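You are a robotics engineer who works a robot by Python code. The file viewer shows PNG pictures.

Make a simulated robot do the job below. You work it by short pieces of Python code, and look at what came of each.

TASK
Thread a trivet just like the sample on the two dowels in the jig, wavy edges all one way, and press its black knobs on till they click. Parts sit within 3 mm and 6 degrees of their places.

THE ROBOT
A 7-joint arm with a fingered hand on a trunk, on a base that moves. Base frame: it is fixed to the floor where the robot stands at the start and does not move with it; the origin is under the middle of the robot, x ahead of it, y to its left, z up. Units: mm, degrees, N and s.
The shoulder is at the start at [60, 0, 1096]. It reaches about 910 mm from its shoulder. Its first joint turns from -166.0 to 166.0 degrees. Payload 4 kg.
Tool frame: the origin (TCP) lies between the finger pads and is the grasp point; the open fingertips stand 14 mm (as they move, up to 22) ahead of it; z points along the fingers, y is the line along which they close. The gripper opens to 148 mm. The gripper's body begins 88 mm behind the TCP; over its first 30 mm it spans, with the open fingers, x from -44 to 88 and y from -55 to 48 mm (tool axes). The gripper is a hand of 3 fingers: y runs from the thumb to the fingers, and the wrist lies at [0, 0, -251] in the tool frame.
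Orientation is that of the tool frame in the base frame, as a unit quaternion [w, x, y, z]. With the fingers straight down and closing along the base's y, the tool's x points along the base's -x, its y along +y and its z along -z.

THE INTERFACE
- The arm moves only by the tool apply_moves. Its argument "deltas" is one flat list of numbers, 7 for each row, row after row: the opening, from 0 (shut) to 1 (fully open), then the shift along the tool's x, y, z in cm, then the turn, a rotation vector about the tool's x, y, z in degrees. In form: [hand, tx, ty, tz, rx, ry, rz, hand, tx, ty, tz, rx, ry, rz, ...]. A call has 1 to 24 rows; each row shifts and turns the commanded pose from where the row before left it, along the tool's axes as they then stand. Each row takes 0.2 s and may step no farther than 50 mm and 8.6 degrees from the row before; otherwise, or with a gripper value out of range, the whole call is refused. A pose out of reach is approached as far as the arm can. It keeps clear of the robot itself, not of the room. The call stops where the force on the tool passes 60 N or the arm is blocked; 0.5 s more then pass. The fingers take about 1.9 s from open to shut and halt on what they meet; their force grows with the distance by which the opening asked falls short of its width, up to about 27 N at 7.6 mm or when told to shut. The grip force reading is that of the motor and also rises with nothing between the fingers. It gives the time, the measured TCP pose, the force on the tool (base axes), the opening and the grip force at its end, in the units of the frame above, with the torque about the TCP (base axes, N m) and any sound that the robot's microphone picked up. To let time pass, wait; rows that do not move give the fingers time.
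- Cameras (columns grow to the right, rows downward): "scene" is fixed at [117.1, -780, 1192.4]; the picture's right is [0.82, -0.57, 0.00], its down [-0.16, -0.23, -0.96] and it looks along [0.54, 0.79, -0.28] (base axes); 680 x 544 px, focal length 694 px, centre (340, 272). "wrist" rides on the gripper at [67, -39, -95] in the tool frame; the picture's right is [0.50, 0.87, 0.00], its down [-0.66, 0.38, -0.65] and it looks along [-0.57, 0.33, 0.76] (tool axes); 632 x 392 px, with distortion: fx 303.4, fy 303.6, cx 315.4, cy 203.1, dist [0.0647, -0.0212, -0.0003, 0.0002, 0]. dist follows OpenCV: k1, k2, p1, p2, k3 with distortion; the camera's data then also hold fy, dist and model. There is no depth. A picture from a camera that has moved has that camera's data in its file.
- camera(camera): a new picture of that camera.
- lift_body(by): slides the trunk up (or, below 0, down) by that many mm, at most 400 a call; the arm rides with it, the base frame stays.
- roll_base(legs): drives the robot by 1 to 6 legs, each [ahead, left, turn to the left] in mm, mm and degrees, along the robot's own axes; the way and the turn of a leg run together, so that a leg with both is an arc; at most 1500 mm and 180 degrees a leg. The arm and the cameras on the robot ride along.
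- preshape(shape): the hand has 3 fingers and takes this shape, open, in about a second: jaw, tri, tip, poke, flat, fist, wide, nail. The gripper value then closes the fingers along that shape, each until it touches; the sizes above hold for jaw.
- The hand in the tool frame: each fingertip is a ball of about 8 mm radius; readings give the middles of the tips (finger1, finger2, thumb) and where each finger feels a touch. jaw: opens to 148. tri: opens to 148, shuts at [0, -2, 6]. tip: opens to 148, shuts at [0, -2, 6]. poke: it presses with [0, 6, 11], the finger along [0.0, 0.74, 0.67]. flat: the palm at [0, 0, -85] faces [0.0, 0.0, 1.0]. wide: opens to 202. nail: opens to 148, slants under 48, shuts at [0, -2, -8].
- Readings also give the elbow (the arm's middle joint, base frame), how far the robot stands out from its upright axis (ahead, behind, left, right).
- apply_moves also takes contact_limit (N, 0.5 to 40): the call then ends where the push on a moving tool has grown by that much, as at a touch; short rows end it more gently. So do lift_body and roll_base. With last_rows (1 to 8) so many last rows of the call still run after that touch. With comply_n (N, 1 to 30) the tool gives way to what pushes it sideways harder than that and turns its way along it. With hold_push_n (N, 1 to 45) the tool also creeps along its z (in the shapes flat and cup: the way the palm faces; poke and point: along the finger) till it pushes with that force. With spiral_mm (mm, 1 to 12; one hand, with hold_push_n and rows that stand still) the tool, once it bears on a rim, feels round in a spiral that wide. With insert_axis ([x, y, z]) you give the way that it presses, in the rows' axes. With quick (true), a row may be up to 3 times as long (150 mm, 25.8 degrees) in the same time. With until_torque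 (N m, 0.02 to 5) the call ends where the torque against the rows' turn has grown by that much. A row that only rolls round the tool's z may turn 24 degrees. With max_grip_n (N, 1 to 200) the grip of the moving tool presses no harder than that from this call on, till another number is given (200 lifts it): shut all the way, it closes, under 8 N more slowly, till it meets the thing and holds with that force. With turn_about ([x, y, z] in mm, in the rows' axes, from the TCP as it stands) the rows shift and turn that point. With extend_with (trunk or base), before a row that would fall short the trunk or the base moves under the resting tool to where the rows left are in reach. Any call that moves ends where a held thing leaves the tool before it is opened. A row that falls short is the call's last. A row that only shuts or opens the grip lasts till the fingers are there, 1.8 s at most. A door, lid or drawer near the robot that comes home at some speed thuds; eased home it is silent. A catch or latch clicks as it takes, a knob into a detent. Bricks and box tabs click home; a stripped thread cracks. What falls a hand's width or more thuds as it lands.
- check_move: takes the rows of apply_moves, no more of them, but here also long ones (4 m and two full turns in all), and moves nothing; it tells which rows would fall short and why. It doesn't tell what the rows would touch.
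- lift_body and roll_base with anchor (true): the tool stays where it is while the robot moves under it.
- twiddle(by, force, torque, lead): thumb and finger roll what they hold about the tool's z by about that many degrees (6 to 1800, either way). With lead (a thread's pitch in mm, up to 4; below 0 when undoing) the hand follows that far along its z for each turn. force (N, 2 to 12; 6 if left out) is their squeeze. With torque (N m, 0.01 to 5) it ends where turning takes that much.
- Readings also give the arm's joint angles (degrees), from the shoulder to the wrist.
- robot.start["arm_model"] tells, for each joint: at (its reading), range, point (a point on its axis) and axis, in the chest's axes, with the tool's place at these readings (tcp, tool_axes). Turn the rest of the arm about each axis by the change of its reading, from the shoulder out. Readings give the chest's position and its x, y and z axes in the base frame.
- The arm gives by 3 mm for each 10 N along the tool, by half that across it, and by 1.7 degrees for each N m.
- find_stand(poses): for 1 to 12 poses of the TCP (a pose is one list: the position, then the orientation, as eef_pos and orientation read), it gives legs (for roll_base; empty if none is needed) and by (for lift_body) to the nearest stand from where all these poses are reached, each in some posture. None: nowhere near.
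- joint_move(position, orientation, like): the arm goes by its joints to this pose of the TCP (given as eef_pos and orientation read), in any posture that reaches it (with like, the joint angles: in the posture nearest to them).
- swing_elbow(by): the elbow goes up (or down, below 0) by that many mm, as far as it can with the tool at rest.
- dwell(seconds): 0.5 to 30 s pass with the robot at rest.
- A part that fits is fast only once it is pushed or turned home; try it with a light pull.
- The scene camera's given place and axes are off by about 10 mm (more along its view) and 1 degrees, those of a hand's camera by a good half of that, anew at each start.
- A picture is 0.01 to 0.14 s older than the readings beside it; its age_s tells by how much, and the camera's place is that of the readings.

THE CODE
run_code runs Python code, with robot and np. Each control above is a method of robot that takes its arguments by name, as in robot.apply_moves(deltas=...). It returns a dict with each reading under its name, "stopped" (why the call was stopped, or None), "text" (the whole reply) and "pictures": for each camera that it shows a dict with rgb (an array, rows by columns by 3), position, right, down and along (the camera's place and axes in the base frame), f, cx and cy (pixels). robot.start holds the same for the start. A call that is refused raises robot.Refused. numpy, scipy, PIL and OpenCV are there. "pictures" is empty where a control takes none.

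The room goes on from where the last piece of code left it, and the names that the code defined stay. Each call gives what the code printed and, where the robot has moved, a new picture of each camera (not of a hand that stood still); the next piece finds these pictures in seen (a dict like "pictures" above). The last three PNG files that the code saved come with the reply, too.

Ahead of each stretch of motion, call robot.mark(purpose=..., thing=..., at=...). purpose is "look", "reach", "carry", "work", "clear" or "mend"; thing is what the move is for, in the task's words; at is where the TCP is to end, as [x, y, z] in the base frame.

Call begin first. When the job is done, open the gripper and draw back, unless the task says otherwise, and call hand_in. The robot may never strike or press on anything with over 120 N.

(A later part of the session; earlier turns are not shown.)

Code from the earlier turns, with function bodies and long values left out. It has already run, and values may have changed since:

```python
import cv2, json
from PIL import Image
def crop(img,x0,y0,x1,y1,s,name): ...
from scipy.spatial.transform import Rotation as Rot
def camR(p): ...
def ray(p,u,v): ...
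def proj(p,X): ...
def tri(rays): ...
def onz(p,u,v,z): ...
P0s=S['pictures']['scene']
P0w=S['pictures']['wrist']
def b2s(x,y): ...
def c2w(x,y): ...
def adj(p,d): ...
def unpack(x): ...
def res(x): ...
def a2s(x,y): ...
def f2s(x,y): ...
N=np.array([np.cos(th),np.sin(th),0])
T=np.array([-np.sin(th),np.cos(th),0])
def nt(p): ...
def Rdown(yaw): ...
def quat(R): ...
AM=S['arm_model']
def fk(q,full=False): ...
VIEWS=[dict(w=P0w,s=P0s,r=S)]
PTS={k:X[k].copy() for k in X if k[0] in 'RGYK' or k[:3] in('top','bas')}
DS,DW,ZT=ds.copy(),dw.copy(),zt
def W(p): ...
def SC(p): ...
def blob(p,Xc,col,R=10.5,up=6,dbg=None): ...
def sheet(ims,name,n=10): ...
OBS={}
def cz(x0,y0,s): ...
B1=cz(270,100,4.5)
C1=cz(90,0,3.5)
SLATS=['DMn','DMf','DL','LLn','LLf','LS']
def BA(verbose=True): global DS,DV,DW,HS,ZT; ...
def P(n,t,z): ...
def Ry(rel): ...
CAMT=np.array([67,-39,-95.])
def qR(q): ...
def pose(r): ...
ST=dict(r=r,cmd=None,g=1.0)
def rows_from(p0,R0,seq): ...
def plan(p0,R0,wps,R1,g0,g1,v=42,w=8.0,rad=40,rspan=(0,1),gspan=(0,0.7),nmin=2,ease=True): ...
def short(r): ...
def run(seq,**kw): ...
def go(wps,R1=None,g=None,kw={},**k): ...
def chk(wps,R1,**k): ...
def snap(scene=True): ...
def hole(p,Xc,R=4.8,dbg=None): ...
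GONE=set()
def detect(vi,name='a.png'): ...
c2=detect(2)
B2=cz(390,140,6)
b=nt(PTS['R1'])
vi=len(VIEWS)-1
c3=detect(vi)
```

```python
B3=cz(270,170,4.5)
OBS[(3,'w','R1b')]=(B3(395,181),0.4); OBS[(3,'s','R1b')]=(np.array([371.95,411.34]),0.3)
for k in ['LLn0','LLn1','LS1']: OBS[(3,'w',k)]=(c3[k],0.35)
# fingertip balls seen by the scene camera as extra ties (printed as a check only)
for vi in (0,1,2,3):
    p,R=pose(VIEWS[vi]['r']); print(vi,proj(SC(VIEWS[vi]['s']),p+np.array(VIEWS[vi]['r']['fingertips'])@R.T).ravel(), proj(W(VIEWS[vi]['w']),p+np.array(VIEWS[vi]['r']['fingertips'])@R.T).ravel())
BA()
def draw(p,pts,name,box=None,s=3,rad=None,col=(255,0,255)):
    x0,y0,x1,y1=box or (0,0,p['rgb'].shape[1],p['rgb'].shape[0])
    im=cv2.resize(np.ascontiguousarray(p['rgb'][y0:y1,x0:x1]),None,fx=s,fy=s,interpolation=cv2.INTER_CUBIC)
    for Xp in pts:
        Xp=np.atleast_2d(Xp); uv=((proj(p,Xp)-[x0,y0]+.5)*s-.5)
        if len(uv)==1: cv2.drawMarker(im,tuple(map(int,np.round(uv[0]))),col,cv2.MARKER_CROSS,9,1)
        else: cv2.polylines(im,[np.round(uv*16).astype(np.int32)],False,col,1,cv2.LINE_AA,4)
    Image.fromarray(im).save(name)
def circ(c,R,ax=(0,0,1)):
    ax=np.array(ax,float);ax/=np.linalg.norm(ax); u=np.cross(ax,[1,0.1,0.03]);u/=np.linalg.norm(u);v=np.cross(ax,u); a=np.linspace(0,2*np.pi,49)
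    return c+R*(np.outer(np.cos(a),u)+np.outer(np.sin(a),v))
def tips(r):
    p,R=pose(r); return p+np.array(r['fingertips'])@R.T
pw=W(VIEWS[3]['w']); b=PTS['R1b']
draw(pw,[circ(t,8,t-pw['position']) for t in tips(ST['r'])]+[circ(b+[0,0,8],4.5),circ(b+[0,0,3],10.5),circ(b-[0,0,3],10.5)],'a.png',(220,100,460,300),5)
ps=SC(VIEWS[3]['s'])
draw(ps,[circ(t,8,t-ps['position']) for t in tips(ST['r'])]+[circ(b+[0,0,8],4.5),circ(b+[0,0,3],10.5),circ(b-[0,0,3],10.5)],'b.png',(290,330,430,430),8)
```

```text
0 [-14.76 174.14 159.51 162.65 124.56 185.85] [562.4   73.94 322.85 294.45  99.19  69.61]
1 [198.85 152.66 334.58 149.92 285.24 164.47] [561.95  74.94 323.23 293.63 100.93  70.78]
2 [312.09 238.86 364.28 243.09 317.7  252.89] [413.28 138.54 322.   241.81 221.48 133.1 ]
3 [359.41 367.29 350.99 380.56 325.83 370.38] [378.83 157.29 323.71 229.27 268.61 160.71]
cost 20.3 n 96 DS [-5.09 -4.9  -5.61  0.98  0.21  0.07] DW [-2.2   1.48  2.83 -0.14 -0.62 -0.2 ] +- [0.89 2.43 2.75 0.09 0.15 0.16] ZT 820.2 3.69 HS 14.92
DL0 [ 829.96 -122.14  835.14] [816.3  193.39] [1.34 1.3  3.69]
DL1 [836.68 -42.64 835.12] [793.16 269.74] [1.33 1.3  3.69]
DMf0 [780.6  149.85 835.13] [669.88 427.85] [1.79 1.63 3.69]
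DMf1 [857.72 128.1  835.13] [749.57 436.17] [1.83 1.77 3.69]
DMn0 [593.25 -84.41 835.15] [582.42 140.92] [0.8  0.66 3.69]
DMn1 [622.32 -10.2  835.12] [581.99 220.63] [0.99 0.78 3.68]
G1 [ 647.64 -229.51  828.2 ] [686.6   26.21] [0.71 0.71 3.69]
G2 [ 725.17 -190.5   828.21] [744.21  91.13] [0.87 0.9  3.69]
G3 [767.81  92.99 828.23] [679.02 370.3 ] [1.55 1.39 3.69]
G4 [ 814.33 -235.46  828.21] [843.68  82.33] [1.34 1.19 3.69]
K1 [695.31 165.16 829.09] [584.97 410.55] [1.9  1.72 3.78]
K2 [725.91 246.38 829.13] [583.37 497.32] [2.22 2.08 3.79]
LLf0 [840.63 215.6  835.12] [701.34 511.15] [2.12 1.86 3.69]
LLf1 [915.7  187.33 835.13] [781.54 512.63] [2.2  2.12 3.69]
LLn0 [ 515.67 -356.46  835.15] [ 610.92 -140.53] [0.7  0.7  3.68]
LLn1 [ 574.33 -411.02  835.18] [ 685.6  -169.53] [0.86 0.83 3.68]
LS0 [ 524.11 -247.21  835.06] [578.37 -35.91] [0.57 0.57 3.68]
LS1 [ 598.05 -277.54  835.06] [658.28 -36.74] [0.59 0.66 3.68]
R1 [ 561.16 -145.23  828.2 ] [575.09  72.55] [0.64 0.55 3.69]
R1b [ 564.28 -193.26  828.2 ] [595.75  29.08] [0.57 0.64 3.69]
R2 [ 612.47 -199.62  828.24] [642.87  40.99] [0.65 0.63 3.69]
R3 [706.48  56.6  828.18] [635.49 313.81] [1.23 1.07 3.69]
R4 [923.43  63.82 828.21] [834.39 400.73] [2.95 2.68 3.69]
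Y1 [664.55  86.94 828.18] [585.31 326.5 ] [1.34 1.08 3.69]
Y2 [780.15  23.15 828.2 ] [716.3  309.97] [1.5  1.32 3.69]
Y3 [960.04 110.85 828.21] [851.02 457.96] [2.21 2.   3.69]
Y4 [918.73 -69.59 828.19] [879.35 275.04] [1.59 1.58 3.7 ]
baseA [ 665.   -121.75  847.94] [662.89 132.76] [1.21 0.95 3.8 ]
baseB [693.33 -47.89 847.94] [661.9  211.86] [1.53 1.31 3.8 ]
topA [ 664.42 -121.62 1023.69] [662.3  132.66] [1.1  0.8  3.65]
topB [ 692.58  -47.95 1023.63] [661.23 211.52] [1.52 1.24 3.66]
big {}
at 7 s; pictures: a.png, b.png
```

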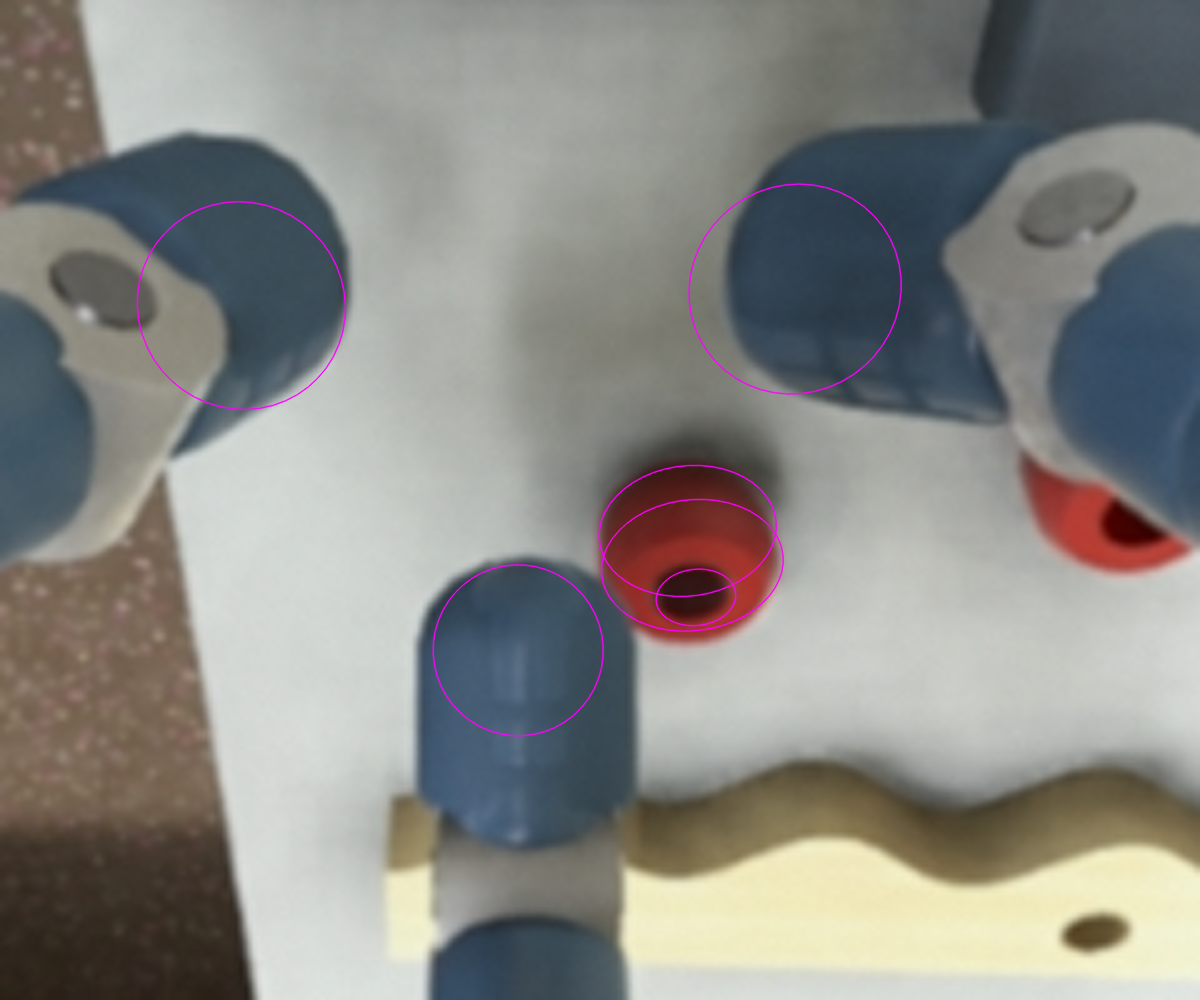

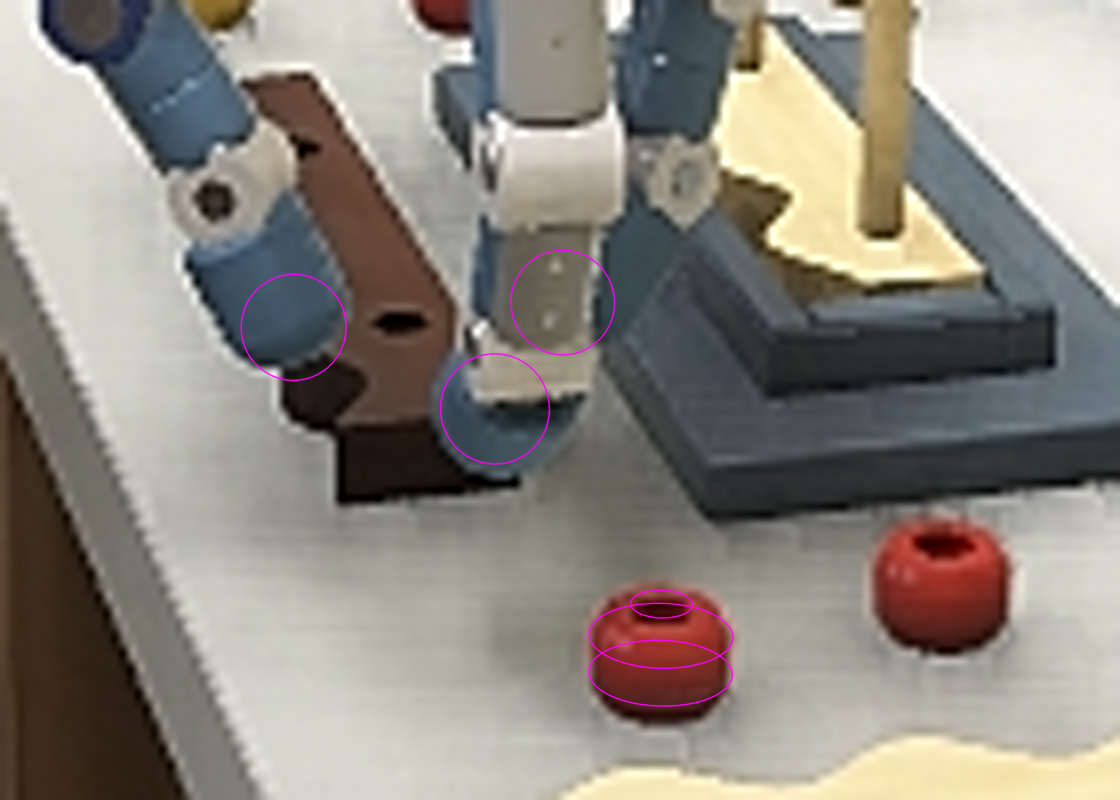

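```python
b=nt(PTS['R1b'])
robot.mark(purpose="reach",thing="first red bead",at=list(P(b[0],b[1],836)))
r=go([P(b[0],b[1],864),P(b[0],b[1],836.5)],Ry(0),rad=14,rspan=(0,0.72),v=20)
```

```text
t=9.7 ntz=[599.83  28.61 845.6 ] rot(n,t,z)=[-0.67 -0.79  0.06] F=[ 1.89 -3.12 22.5 ] gap=37.5 gf=0.0 stop=None
    fingertips: [[22.0, 11.4, 7.0], [-19.3, 11.4, 3.7], [-0.5, -25.0, 6.5]]
    touch: [-, [-18.7, 8.5, 10.7], -]
    joint angles: [12.4, 31.1, -21.0, 125.3, 24.2, 26.3, -53.0]
    joints allow a turn about the tool's z of: [260.0, -200.0]
    miss [ 4.08 -0.47  9.1 ] rows 8
at 10 s; pictures: scene, wrist
```

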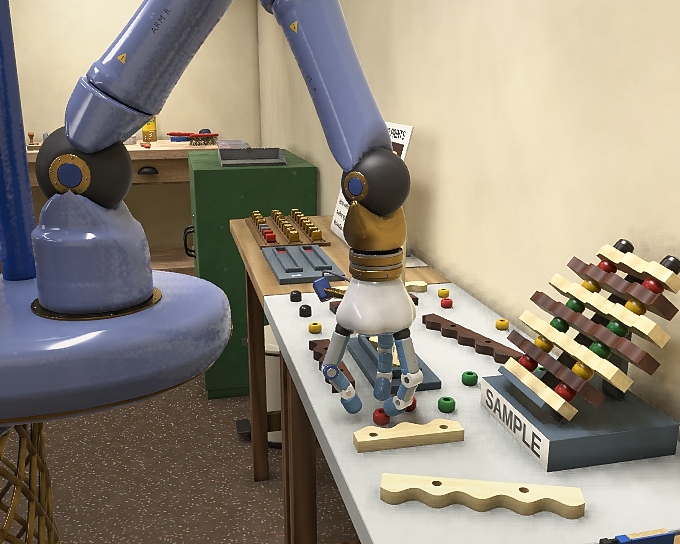

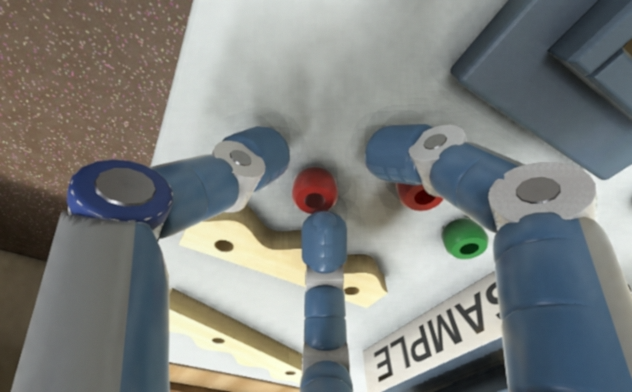

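```python
print('before',nt(onz(W(seen['wrist']),314.5,190,ZT+8)), nt(onz(SC(seen['scene']),381.5,416.5,ZT+8)))
robot.mark(purpose="mend",thing="first red bead",at=list(P(596,29,857)))
r=robot.apply_moves(deltas=[34/148,0,0,-1.0,0,0,0, 34/148,0,0,-1.0,0,0,0]); ST['r']=r; short(r)
for i in range(2):
    pw=W(robot.camera(camera='wrist')['pictures']['wrist']); ps=SC(robot.camera(camera='scene')['pictures']['scene'])
    for p in (pw,ps):
        bb=blob(p,P(602,16,ZT+8),'R'); print(None if bb is None else (nt(onz(p,*bb[0],ZT+8)),bb[1]))
```

```text
before [603.88  15.73 828.2 ] [602.69  13.96 828.2 ]
t=10.6 ntz=[597.55  31.36 858.8 ] rot(n,t,z)=[ 0.19 -0.13  0.13] F=[-0.54  0.54 -0.3 ] gap=34.7 gf=0.0 stop=None
    fingertips: [[22.0, 11.4, 7.0], [-24.2, 15.1, 7.3], [-0.5, -25.0, 6.5]]
    joint angles: [11.2, 29.0, -22.3, 125.3, 22.4, 29.3, -51.5]
    joints allow a turn about the tool's z of: [260.0, -200.0]
(array([605.28,  11.09, 828.2 ]), np.float64(10.421871884592534))
(array([604.32,  11.39, 828.2 ]), np.float64(10.720925304300808))
(array([605.28,  11.09, 828.2 ]), np.float64(10.417174943219877))
(array([604.32,  11.39, 828.2 ]), np.float64(10.716527201329493))
at 11 s; pictures: scene, wrist
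```

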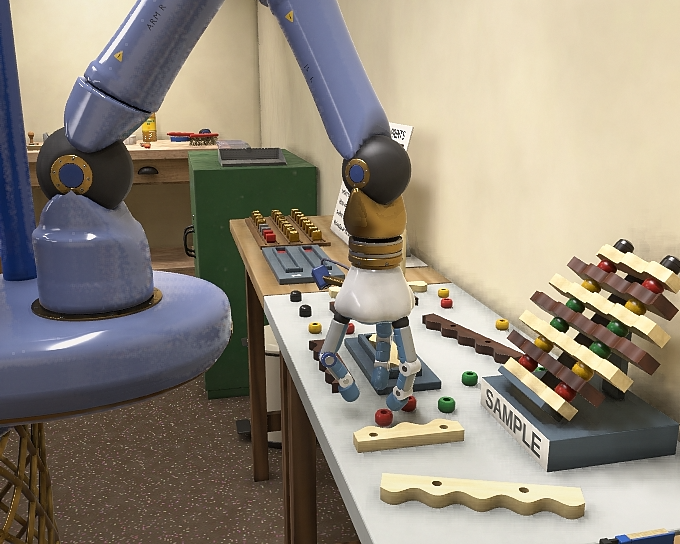

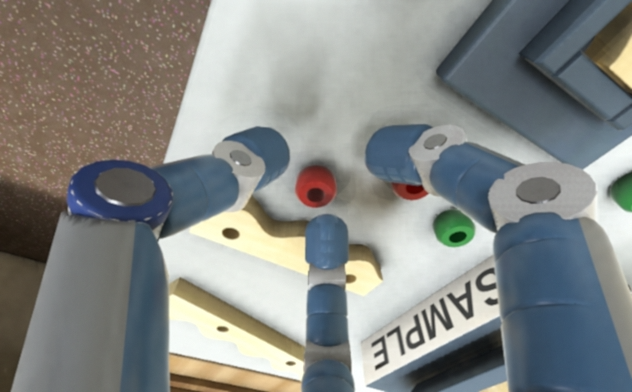

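```python
VIEWS.append(dict(w=seen['wrist'],s=seen['scene'],r=ST['r'])); vi=len(VIEWS)-1
GONE.add('R1b'); PTS['R1c']=P(605,11.2,ZT+8)
c4=detect(vi)
pw=W(VIEWS[3]['w'])
print('LS outline',[nt(onz(pw,*B3(*q),ZT+HS))[:2] for q in [(600,559),(125,548),(863,566),(520,438),(645,481),(385,473),(797,444),(909,490)]])
pw=W(VIEWS[1]['w']); print('jig',[nt(onz(pw,*B1(*q),ZT+10)) for q in [(240,205),(125,378),(651,412),(513,551)]])
pw=W(VIEWS[2]['w']); print('jig',[nt(onz(pw,*q,ZT+10)) for q in [(351,111),(352,180),(540,96)]])
print('sample base',[nt(onz(pw,*q,ZT)) for q in [(193,200),(311,198)]])
for nm,a,b_ in [('top knob R',(623,246),C1(290,1150)),('DL end',cz(460,220,4)(300,295),C1(540,945)),('DM2 end',cz(460,220,4)(445,160),C1(430,1062)),('LL2 end',cz(460,220,4)(375,232),C1(490,1005)),('DM1 end',cz(460,220,4)(203,455),C1(535,805)),('LL1 end',cz(460,220,4)(252,380),C1(540,878))]:
    Xq,e=tri([ray(SC(P0s),*a),ray(W(VIEWS[1]['w']),*b_)]); print(nm,nt(Xq),e)
```

```text
G1 [453.14 227.61] [0.38 1.71] 11.1
LLn0 [222.09 328.6 ] [-0.26  1.72] 4.7
LLn1 [290.18 362.95] [-0.24  1.51] 5.0
LS0 [230.22 233.05] [-0.41  1.76] 4.6
LS1 [344.94 274.53] [-3.88 -2.12] 14.9
LS outline [array([635.4 , -47.43]), array([558.11, -46.68]), array([677.2 , -47.53]), array([617.8 , -16.07]), array([638.18, -26.06]), array([598.67, -25.31]), array([658.1 , -16.14]), array([677.59, -26.77])]
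jig [array([619.46,  83.83, 830.2 ]), array([702.64,  84.1 , 830.2 ]), array([618.37, 260.4 , 830.2 ]), array([701.44, 261.79, 830.2 ])]
jig [array([615.99,  83.47, 830.2 ]), array([702.61,  84.79, 830.2 ]), array([616.56, 261.25, 830.2 ])]
sample base [array([ 728.41, -121.87,  820.2 ]), array([735.71,  32.35, 820.2 ])]
top knob R [ 880.16   -6.59 1020.38] [0.7, 0.7]
DL end [806.74  54.05 949.19] [1.5, 1.5]
DM2 end [836.43  28.46 996.58] [1.2, 1.2]
LL2 end [824.65  43.6  971.45] [0.8, 0.8]
DM1 end [765.25  28.47 910.86] [0.3, 0.3]
LL1 end [787.85  43.21 928.16] [0.2, 0.2]
at 11 s; pictures: a.png
```

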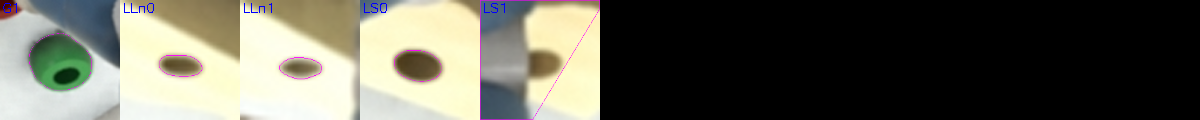

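```python
LEN={'DMn':154,'DMf':154,'DL':222,'LLn':188,'LLf':188,'LS':120}
WAVY={'DMn':180,'DMf':-90,'DL':196,'LLn':-111,'LLf':-90,'LS':90}
def az(a): return np.cos(np.radians(a))*N+np.sin(np.radians(a))*T
def slatframe(s):
    a,b=PTS[s+'0'],PTS[s+'1']; u=b-a; u[2]=0; u/=np.linalg.norm(u); w=np.array([-u[1],u[0],0]); 
    if w@az(WAVY[s])<0: w=-w
    return (a+b)/2,u,w
def wav(x): return 15.25+4.75*np.cos(2*np.pi*x/40)
def boxd(Q,lo,hi):
    d=np.maximum(np.array(lo)-Q,Q-np.array(hi)); return np.linalg.norm(np.maximum(d,0),axis=1)+np.minimum(d.max(1),0)
def cyld(Q,c,R,z0,z1):
    d=np.c_[np.linalg.norm(Q[:,:2]-c[:2],axis=1)-R,np.maximum(z0-Q[:,2],Q[:,2]-z1)]; return np.linalg.norm(np.maximum(d,0),axis=1)+np.minimum(d.max(1),0)
STACK=dict(z=848.,L=120)
def dists(Q,skip=()):
    out={}; Qn=np.c_[Q@N,Q@T,Q[:,2]]
    for k in PTS:
        if k[0] in 'RGYK' and k not in GONE and k not in skip: out[k]=cyld(Q,PTS[k],10.5,ZT,ZT+(16 if k[0]!='K' else 19))
    for s in SLATS:
        if s in GONE or s in skip: continue
        c,u,w=slatframe(s); x=(Q-c)@u; y=(Q-c)@w; xs=np.linspace(-LEN[s]/2,LEN[s]/2,60)
        d=np.hypot(x[:,None]-xs,np.maximum(np.maximum(y[:,None]-wav(xs),-11-y[:,None]),0)).min(1)
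        out[s]=np.hypot(d,np.maximum(Q[:,2]-ZT-15,0))
    for s in 'AB':
        if s not in skip: out['dowel'+s]=cyld(Q,PTS['top'+s],4,ZT,PTS['top'+s][2])
    out['jig']=np.minimum(boxd(Qn,[617,83,800],[703,262,831]),boxd(Qn,[634,103,800],[682,242,843]))
    if 'stack' not in skip: out['stack']=boxd(Qn,[642,172-STACK['L']/2,800],[673,172+STACK['L']/2,STACK['z']])
    out['samplebase']=boxd(Qn,[729,-123,800],[890,34,850])
    sm=[(745,880,60),(765,911,77),(788,928,94),(807,949,111),(825,971,94),(836,997,77),(860,1015,60),(880,1022,50)]
    out['sample']=np.min([boxd(Qn,[n-8,-48-h,z-28],[n+30,-48+h,z+10]) for n,z,h in sm],axis=0)
    out['wall']=WALL-Qn[:,0]
    return out
WALL=915.
def handpts(gap):
    r=8+gap/2; pts=[];rad=[]
    for a in (30,150,-90):
        e=np.array([np.cos(np.radians(a)),np.sin(np.radians(a)),0]); Z=np.array([0,0,1.]); tt=np.cross(Z,e)
        ch=[(r,6),(r+10,-10),(41+0.5*r,-38),(35,-85)]
        for (r0,z0),(r1,z1) in zip(ch[:-1],ch[1:]):
            for u in np.linspace(0,1,5):
                for s in (-2.5,2.5): pts.append(e*(r0+(r1-r0)*u)+Z*(z0+(z1-z0)*u)+tt*s); rad.append(8.5)
    for a in np.radians(np.arange(0,360,20)):
        for rr,z,ra in [(37,-95,13),(30,-120,13),(20,-150,13),(20,-190,13),(25,-250,22)]: pts.append([rr*np.cos(a),rr*np.sin(a),z]); rad.append(ra)
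    pts+=[[73,-42,-103],[55,-32,-105],[70,-40,-125]]; rad+=[22,10,12]
    return np.array(pts,float),np.array(rad,float)
def clear(p,R,gap,skip=(),extra=None):
    h,ra=handpts(gap)
    if extra is not None: h=np.r_[h,extra[0]];ra=np.r_[ra,extra[1]]
    d=dists(p+h@R.T,skip); k=min(d,key=lambda k:(d[k]-ra).min()); return round(float((d[k]-ra).min()),1),k
for k in ['R1c','R2','R3','R4','Y1','Y2','Y3','Y4','G1','G2','G3','G4','K1','K2']:
    print(k,nt(PTS[k])[:2],[(y,)+clear(PTS[k]+[0,0,8],Ry(y),34,(k,)) for y in range(-60,61,15)])
```

```text
R1c [605.   11.2] [(-60, -2.2, 'LS'), (-45, -1.1, 'LS'), (-30, -4.8, 'LS'), (-15, -6.2, 'LS'), (0, -5.8, 'LS'), (15, -1.6, 'LS'), (30, 1.7, 'LS'), (45, -2.0, 'LS'), (60, -2.2, 'LS')]
R2 [642.87  40.99] [(-60, -0.1, 'G1'), (-45, -15.8, 'dowelA'), (-30, -4.3, 'dowelA'), (-15, 11.6, 'jig'), (0, 7.8, 'jig'), (15, 2.2, 'G1'), (30, -2.2, 'G1'), (45, -2.6, 'G1'), (60, -0.1, 'G1')]
R3 [635.49 313.81] [(-60, 15.9, 'Y1'), (-45, 8.6, 'Y1'), (-30, 3.3, 'Y1'), (-15, 2.2, 'Y1'), (0, 3.2, 'Y1'), (15, 8.5, 'Y1'), (30, 15.8, 'Y1'), (45, 20.6, 'jig'), (60, 15.9, 'Y1')]
R4 [834.39 400.73] [(-60, 17.3, 'wall'), (-45, 13.7, 'DMf'), (-30, 10.2, 'DMf'), (-15, 10.5, 'DMf'), (0, 9.6, 'Y3'), (15, 8.8, 'Y3'), (30, 10.4, 'Y3'), (45, 15.9, 'Y3'), (60, 18.6, 'wall')]
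Y1 [585.31 326.5 ] [(-60, 3.2, 'R3'), (-45, 8.5, 'R3'), (-30, 15.8, 'R3'), (-15, 23.3, 'R3'), (0, 15.9, 'R3'), (15, 8.6, 'R3'), (30, 3.3, 'R3'), (45, 2.2, 'R3'), (60, 3.2, 'R3')]
Y2 [716.3  309.97] [(-60, 6.6, 'DL'), (-45, 8.8, 'DL'), (-30, 7.7, 'DL'), (-15, 9.4, 'DL'), (0, 15.7, 'DL'), (15, 17.2, 'DL'), (30, 10.5, 'DL'), (45, 7.0, 'DL'), (60, 6.6, 'DL')]
Y3 [851.02 457.96] [(-60, 0.7, 'wall'), (-45, 3.3, 'wall'), (-30, 8.2, 'wall'), (-15, 14.1, 'wall'), (0, 14.5, 'wall'), (15, 14.2, 'wall'), (30, 7.6, 'wall'), (45, 3.0, 'wall'), (60, 2.0, 'wall')]
Y4 [879.35 275.04] [(-60, -27.7, 'wall'), (-45, -25.0, 'wall'), (-30, -20.1, 'wall'), (-15, -14.3, 'wall'), (0, -13.9, 'wall'), (15, -14.2, 'wall'), (30, -20.7, 'wall'), (45, -25.3, 'wall'), (60, -26.4, 'wall')]
G1 [686.6   26.21] [(-60, -4.3, 'samplebase'), (-45, -3.7, 'samplebase'), (-30, -2.2, 'R2'), (-15, -2.6, 'R2'), (0, -0.1, 'R2'), (15, 1.9, 'sample'), (30, -6.0, 'sample'), (45, -9.3, 'sample'), (60, -4.3, 'samplebase')]
G2 [744.21  91.13] [(-60, 7.7, 'sample'), (-45, 7.7, 'sample'), (-30, 7.1, 'jig'), (-15, 4.8, 'sample'), (0, 4.8, 'jig'), (15, 1.8, 'dowelA'), (30, -17.5, 'dowelA'), (45, -5.4, 'dowelA'), (60, 7.7, 'sample')]
G3 [679.02 370.3 ] [(-60, 3.1, 'DMf'), (-45, 9.3, 'DMf'), (-30, 14.7, 'DMf'), (-15, 11.5, 'DMf'), (0, 10.4, 'DMf'), (15, 4.1, 'DMf'), (30, 0.5, 'DMf'), (45, 0.3, 'DMf'), (60, 3.1, 'DMf')]
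G4 [843.68  82.33] [(-60, -22.3, 'sample'), (-45, -21.6, 'sample'), (-30, -23.2, 'sample'), (-15, -23.2, 'sample'), (0, -22.3, 'sample'), (15, -21.6, 'sample'), (30, -23.2, 'sample'), (45, -23.2, 'sample'), (60, -22.3, 'sample')]
K1 [584.97 410.55] [(-60, 10.0, 'DMf'), (-45, 10.1, 'DMf'), (-30, 11.8, 'DMf'), (-15, 15.5, 'DMf'), (0, 21.6, 'DMf'), (15, 21.8, 'DMf'), (30, 14.9, 'DMf'), (45, 11.1, 'DMf'), (60, 10.0, 'DMf')]
K2 [583.37 497.32] [(-60, 22.6, 'LLf'), (-45, 23.1, 'LLf'), (-30, 25.8, 'LLf'), (-15, 30.9, 'LLf'), (0, 35.1, 'DMf'), (15, 35.1, 'DMf'), (30, 29.4, 'LLf'), (45, 24.0, 'LLf'), (60, 22.6, 'LLf')]
at 11 s; pictures: none, as the robot has not moved
```

```python
def look(k,guess=None,scene=False):
    p=W(robot.camera(camera='wrist')['pictures']['wrist']); g=PTS[k] if guess is None else guess
    bb=blob(p,g,k[0])
    if bb is None: print('  not seen',k); return None
    Xq=onz(p,*bb[0],g[2]); print('  seen',k,nt(Xq),'shift',nt(Xq-g)[:2],'size',round(bb[1],1)); return Xq
robot.mark(purpose="reach",thing="first red bead",at=list(P(605,11.2,836)))
r=go([P(605,11.2,853)],Ry(30),g=30,v=15)
x=look('R1c')
```

```text
t=12.0 ntz=[603.72  11.   851.2 ] rot(n,t,z)=[ 0.23  0.13 30.01] F=[-1.15 -0.89  0.3 ] gap=29.5 gf=0.1 stop=None
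    fingertips: [[20.0, 11.3, 5.9], [-20.2, 10.7, 6.0], [0.1, -23.1, 5.9]]
    joint angles: [20.8, 30.7, -13.9, 121.6, 14.7, 29.4, -76.4]
    joints allow a turn about the tool's z of: [290.0, -160.0]
    miss [-1.28 -0.2  -1.8 ] rows 5
  seen R1c [604.31  13.08 828.2 ] shift [-0.69  1.88] size 10.7
at 12 s; pictures: scene, wrist
```

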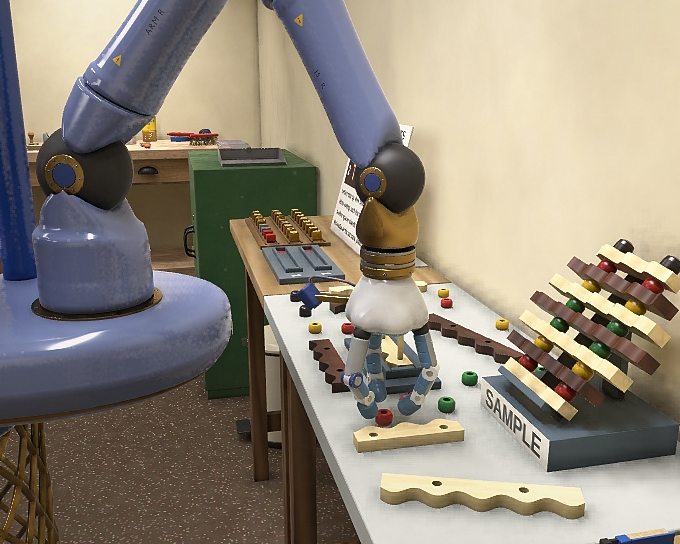

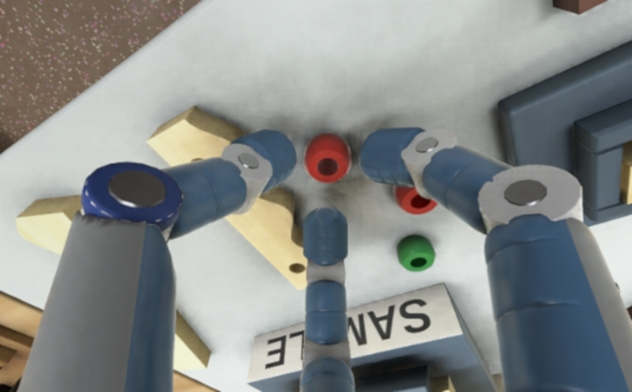

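```python
VIEWS.append(dict(w=seen['wrist'],s=seen['scene'],r=ST['r'])); vi=len(VIEWS)-1
c5=detect(vi)
for i in range(4):
    rr=robot.camera(camera='wrist'); p=rr['pictures']['wrist']; print(p['position'],p['along'].tolist(),p['right'].tolist(),p['age_s'],[k for k in rr if k!='pictures'][:6])
bb=blob(SC(seen['scene']),PTS['R1c'],'R'); print(bb, nt(onz(SC(seen['scene']),*bb[0],ZT+8)))
print(rr['text'])
```

```text
R2 [412.91 199.7 ] [-3.21  6.87] 7.6
G1 [415.31 252.31] [ 0.89 -1.58] 10.9
LLn1 [158.7  342.75] [-6.81  0.11] 15.2
LS0 [199.51 179.14] [ 1.2  10.55] 10.9
LS1 [305.68 268.33] [ 9.99 -1.06] 12.1
[ 517.  -153.7  944.8] [0.412, -0.504, -0.7591] [0.7769, 0.6297, 0.0035] 0.025 ['stopped', 'text', 'taken']
[ 517.  -153.7  944.8] [0.412, -0.504, -0.7591] [0.7769, 0.6297, 0.0035] 0.025 ['stopped', 'text', 'taken']
[ 517.  -153.7  944.8] [0.412, -0.504, -0.7591] [0.7769, 0.6297, 0.0035] 0.025 ['stopped', 'text', 'taken']
[ 517.  -153.7  944.8] [0.412, -0.504, -0.7591] [0.7769, 0.6297, 0.0035] 0.025 ['stopped', 'text', 'taken']
(array([383.45, 417.67]), np.float64(10.421678403898023)) [604.05  10.66 828.2 ]
taken
at 12 s; pictures: a.png
```

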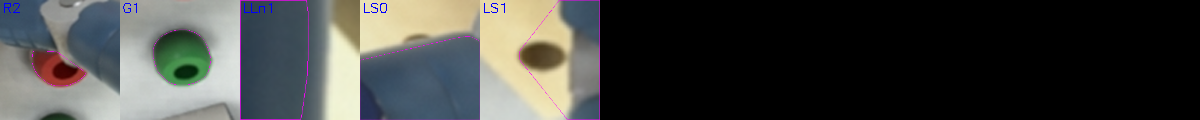

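```python
def rel(dn,dt,dz,n=1,g=None,drot=None,**kw):
    p0,R0=pose(ST['r']); g=ST['g'] if g is None else g/148
    wt=np.ones(n)
    if n>=3: wt[0]=0.7; wt[-1]=0.5
    u=np.cumsum(wt)/wt.sum(); dr=np.zeros(3) if drot is None else np.radians(P(*drot))
    return run([(p0+P(dn,dt,dz)*a,Rot.from_rotvec(dr*a).as_matrix()@R0,g) for a in u],**kw)
r=rel(0.6,1.5,-15.3,2,contact_limit=4)
if not r['stopped']:
    r=robot.apply_moves(deltas=[0,0,0,0,0,0,0],max_grip_n=12); ST['r']=r; ST['g']=0; short(r)
```

```text
t=13.0 ntz=[604.72  11.19 836.2 ] rot(n,t,z)=[ 0.16  0.03 29.76] F=[0.91 0.15 1.  ] gap=29.7 gf=0.1 stop=None
    fingertips: [[20.0, 11.3, 5.9], [-20.2, 10.7, 6.0], [0.1, -23.1, 5.9]]
    joint angles: [21.6, 32.9, -12.8, 121.6, 15.6, 27.1, -76.8]
    joints allow a turn about the tool's z of: [290.0, -170.0]
    miss [ 0.4  -1.32  0.3 ] rows 2
t=14.1 ntz=[604.68  11.28 836.2 ] rot(n,t,z)=[ 0.19 -0.13 29.92] F=[1.69 0.89 0.6 ] gap=15.8 gf=12.3 stop=None
    mean force: [0.19, 0.09, 0.3]
    fingertips: [[12.1, 6.4, 6.4], [-12.5, 7.1, 5.8], [0.4, -16.2, 6.8]]
    touch: [[7.9, 4.6, 6.0], [-9.2, 3.6, 6.3], [1.5, -9.3, 6.3]]
    joint angles: [21.6, 32.9, -12.8, 121.7, 15.6, 27.1, -76.9]
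    joints allow a turn about the tool's z of: [290.0, -170.0]
at 14 s; pictures: scene, wrist
```

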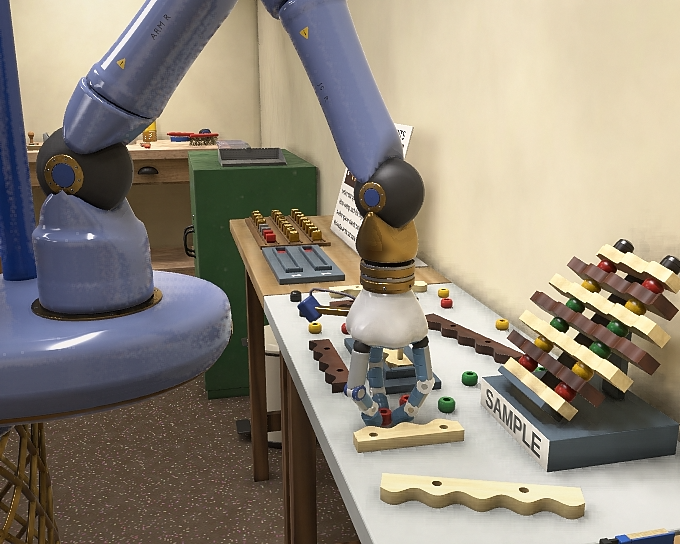

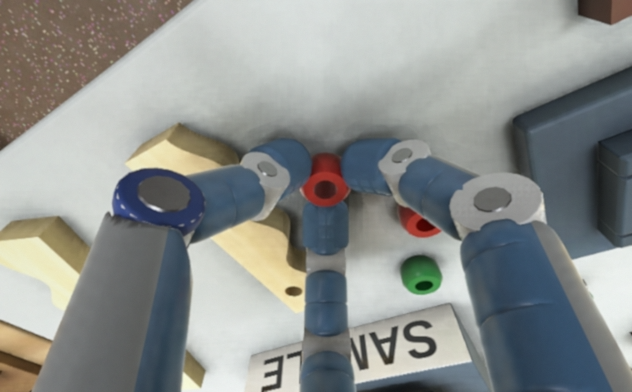

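```python
VIEWS.append(dict(w=seen['wrist'],s=seen['scene'],r=ST['r']))
CR=np.array([[0.5,0.866,0],[-0.66,0.38,-0.65],[-0.57,0.33,0.76]]).T
# camera pose in tool axes, from the start picture (tool frame exactly known there)
_R0=np.array(AM['tool_axes']).T; CR=_R0.T@camR(P0w); U_,_,V_=np.linalg.svd(CR); CR=U_@V_
def toolcam(p):
    q=dict(p); q['position']=CAMT.copy(); q['right'],q['down'],q['along']=CR.T; return adj(q,DW)
def campose(p):
    R=camR(p)@CR.T; return np.array(p['position'])-R@CAMT,R
def bestpose(p,r):
    a,Ra=campose(p); b,Rb=pose(r); return (a+b)/2,Rot.from_matrix([Ra,Rb]).mean().as_matrix()
for v in VIEWS:
    a,Ra=campose(v['w']); b,Rb=pose(v['r']); print(Rb.T@(a-b),Rot.from_matrix(Rb.T@Ra).as_rotvec(degrees=True))
tc=toolcam(seen['wrist'])
draw(tc,[circ(np.array([0,0,0.]),4.5),circ(np.array([0,0,4.]),10.3),circ(np.array([0,0,12.]),10.3),circ(np.array([0,0,16.]),8)],'a.png',(285,135,365,225),12)
crop(seen['wrist']['rgb'],285,135,365,225,12,'b.png')
def pathclear(wps,R1,gap,skip=(),extra=None,**k):
    p0,R0=pose(ST['r']); k=dict(k); k['v']=12; k['ease']=False
    seq=plan(p0,R0,wps,R1,ST['g'],ST['g'],**k); c=[clear(p,R,gap,skip,extra)+(np.round(nt(p)).tolist(),) for p,R,g in seq]
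    out={}
    for a in c:
        if a[1] not in out or a[0]<out[a[1]][0]: out[a[1]]=a
    print('  clearance',sorted(out.values())[:4])
GONE.add('R1c'); A=nt(PTS['topA'])
pathclear([P(605,11,900),P(625,60,1075),P(A[0],A[1],1075),P(A[0],A[1],1062)],Ry(0),16,rspan=(0.1,0.9))
```

```text
[-0.29  0.1   0.71] [ 0.11  0.01 -0.11]
[-0.05 -0.29  0.28] [-0.02 -0.22 -0.1 ]
[-0.46  1.32  0.78] [-0.02 -0.07  0.13]
[ 2.63 -1.05 -0.02] [-0.17 -0.08 -0.1 ]
[-0.28  0.2   0.74] [-0.11 -0.19 -0.04]
[-0.51  1.05  1.62] [-0.16  0.   -0.  ]
[ 1.02 -0.36  0.19] [ 0.08 -0.02  0.05]
  clearance [(10.4, 'LS', [605.0, 11.0, 848.0]), (26.0, 'dowelA', [662.0, 133.0, 1062.0])]
at 14 s; pictures: a.png, b.png
```

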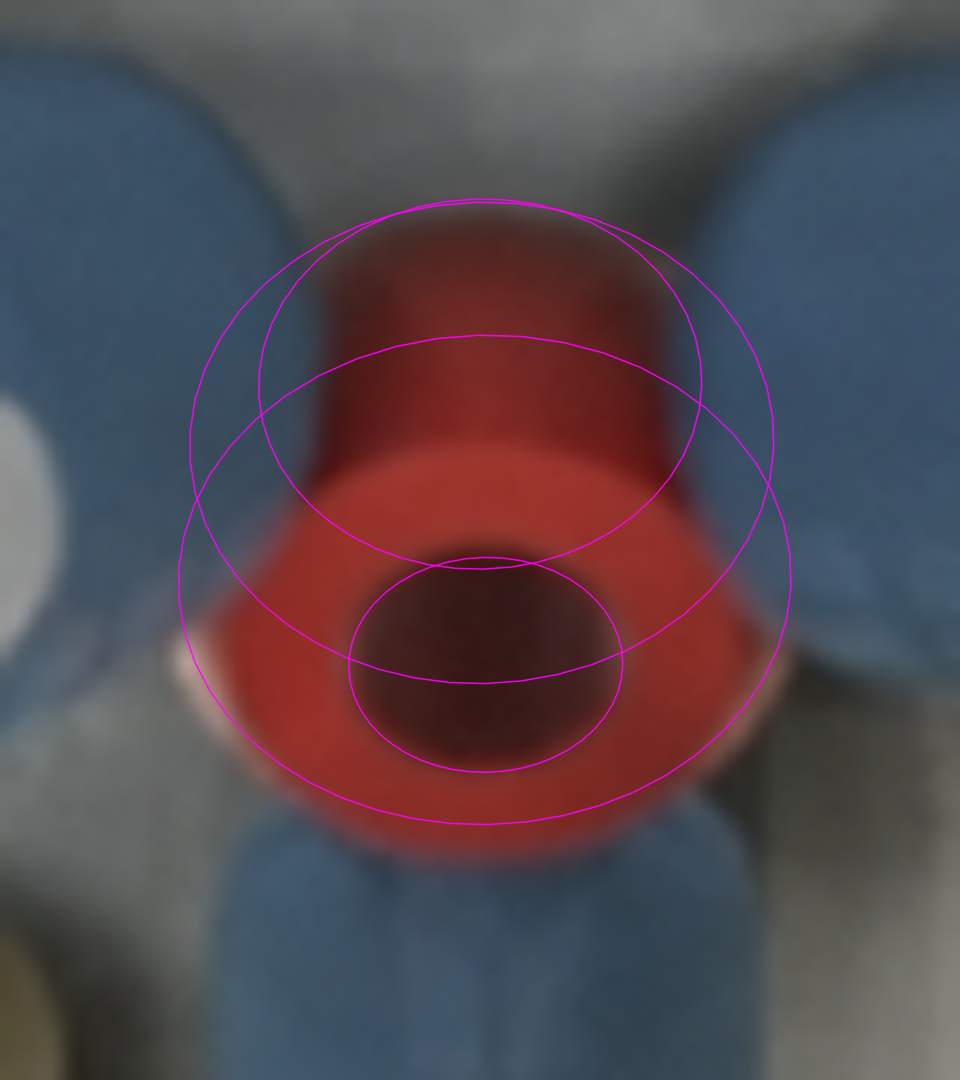

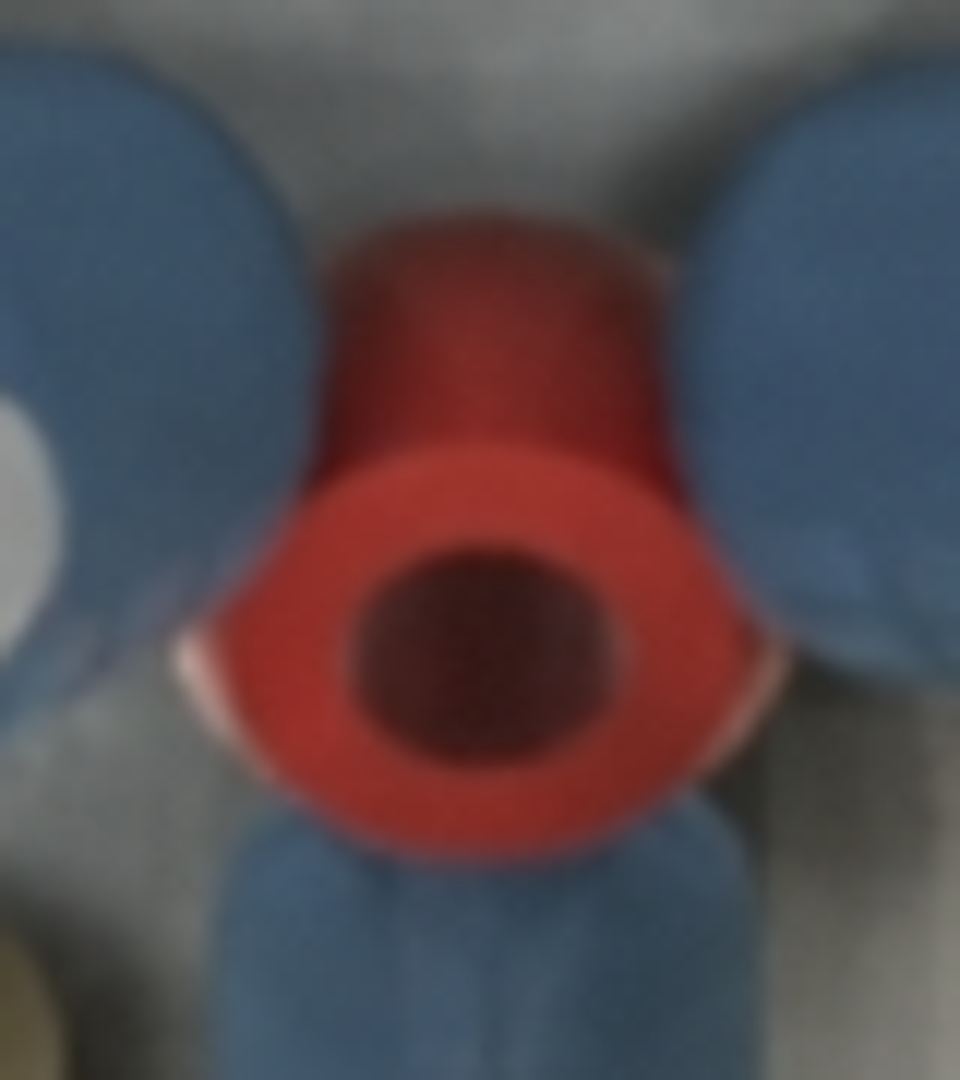

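```python
def now():
    p=robot.camera(camera='wrist')['pictures']['wrist']; ST['pic']=p; return campose(p)
def run(seq,base=None,**kw):
    p0,R0=base; d=rows_from(p0,R0,seq); n=len(seq); k=-(-n//24); per=-(-n//k)
    for i in range(0,n,per):
        r=robot.apply_moves(deltas=d[7*i:7*(i+per)],**kw)
        if r['stopped']: break
    ST['r']=r; ST['g']=seq[-1][2]; short(r); print('    miss',nt(pose(r)[0]-seq[-1][0]),'rows',n); return r
def go(wps,R1=None,g=None,kw={},**k):
    p0,R0=now(); R1=R0 if R1 is None else R1; g=ST['g'] if g is None else g/148
    return run(plan(p0,R0,wps,R1,ST['g'],g,**k),(p0,R0),**kw)
def rel(dn,dt,dz,n=1,g=None,drot=None,**kw):
    p0,R0=now(); g=ST['g'] if g is None else g/148
    wt=np.ones(n)
    if n>=3: wt[0]=0.7; wt[-1]=0.5
    u=np.cumsum(wt)/wt.sum(); dr=np.zeros(3) if drot is None else np.radians(P(*drot))
    return run([(p0+P(dn,dt,dz)*a,Rot.from_rotvec(dr*a).as_matrix()@R0,g) for a in u],(p0,R0),**kw)
robot.mark(purpose="carry",thing="red bead onto the near dowel",at=list(P(A[0],A[1],952)))
r=go([P(605,11,900),P(625,60,1072),P(A[0],A[1],1072),P(A[0],A[1],1062)],Ry(0),rspan=(0.1,0.9),rad=[40,50,15])
print(nt(now()[0]))
```

```text
t=16.5 ntz=[ 662.69  134.89 1060.3 ] rot(n,t,z)=[-0.35  0.1   0.22] F=[-0.72 -0.07  0.4 ] gap=15.8 gf=12.2 stop=None
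    fingertips: [[12.5, 6.8, 6.6], [-12.1, 8.2, 4.9], [0.4, -16.2, 6.8]]
    touch: [[7.5, 3.7, 5.9], [-8.7, 3.4, 5.0], [1.0, -11.3, 5.6]]
    joint angles: [-5.6, 9.2, -19.7, 107.9, 3.1, 63.5, -16.2]
    joints allow a turn about the tool's z of: [240.0, -160.0]
    miss [ 0.39  2.23 -1.7 ] rows 10
[ 663.29  135.25 1060.28]
at 17 s; pictures: scene, wrist
```

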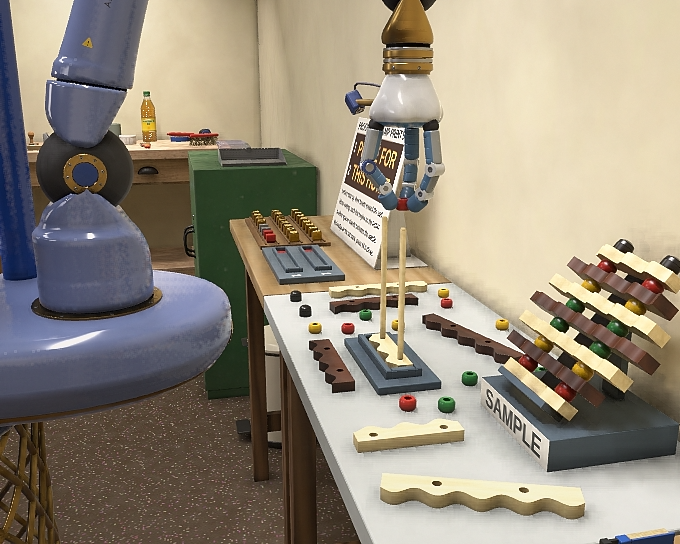

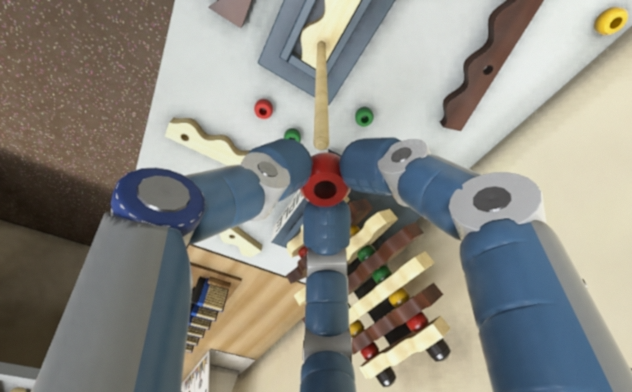

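```python
VIEWS.append(dict(w=seen['wrist'],s=seen['scene'],r=ST['r'])); vi=len(VIEWS)-1; print(vi)
c7=detect(vi)
crop(seen['wrist']['rgb'],290,120,360,215,12,'b.png')
crop(seen['scene']['rgb'],375,185,430,250,15,'c.png')
print(proj(W(seen['wrist']),[PTS['topA'],PTS['baseA']]))
```

```text
7
R2 [263.27 108.46] [-0.11 -0.77] 11.0
G1 [292.45 135.03] [ 0.49 -2.71] 9.4
G2 [363.74 116.14] [ 0.19 -1.01] 11.1
DL0 [487.77  69.72] [ 0.65 -0.6 ] 4.2
LLn1 [231.52 236.19] [-0.45 -0.59] 4.9
LS0 [184.29 137.02] [-0.38 -0.81] 4.5
LS1 [246.37 173.76] [-2.28  5.64] 11.7
[[319.87 145.96]
 [321.45  46.06]]
at 17 s; pictures: a.png, b.png, c.png
```

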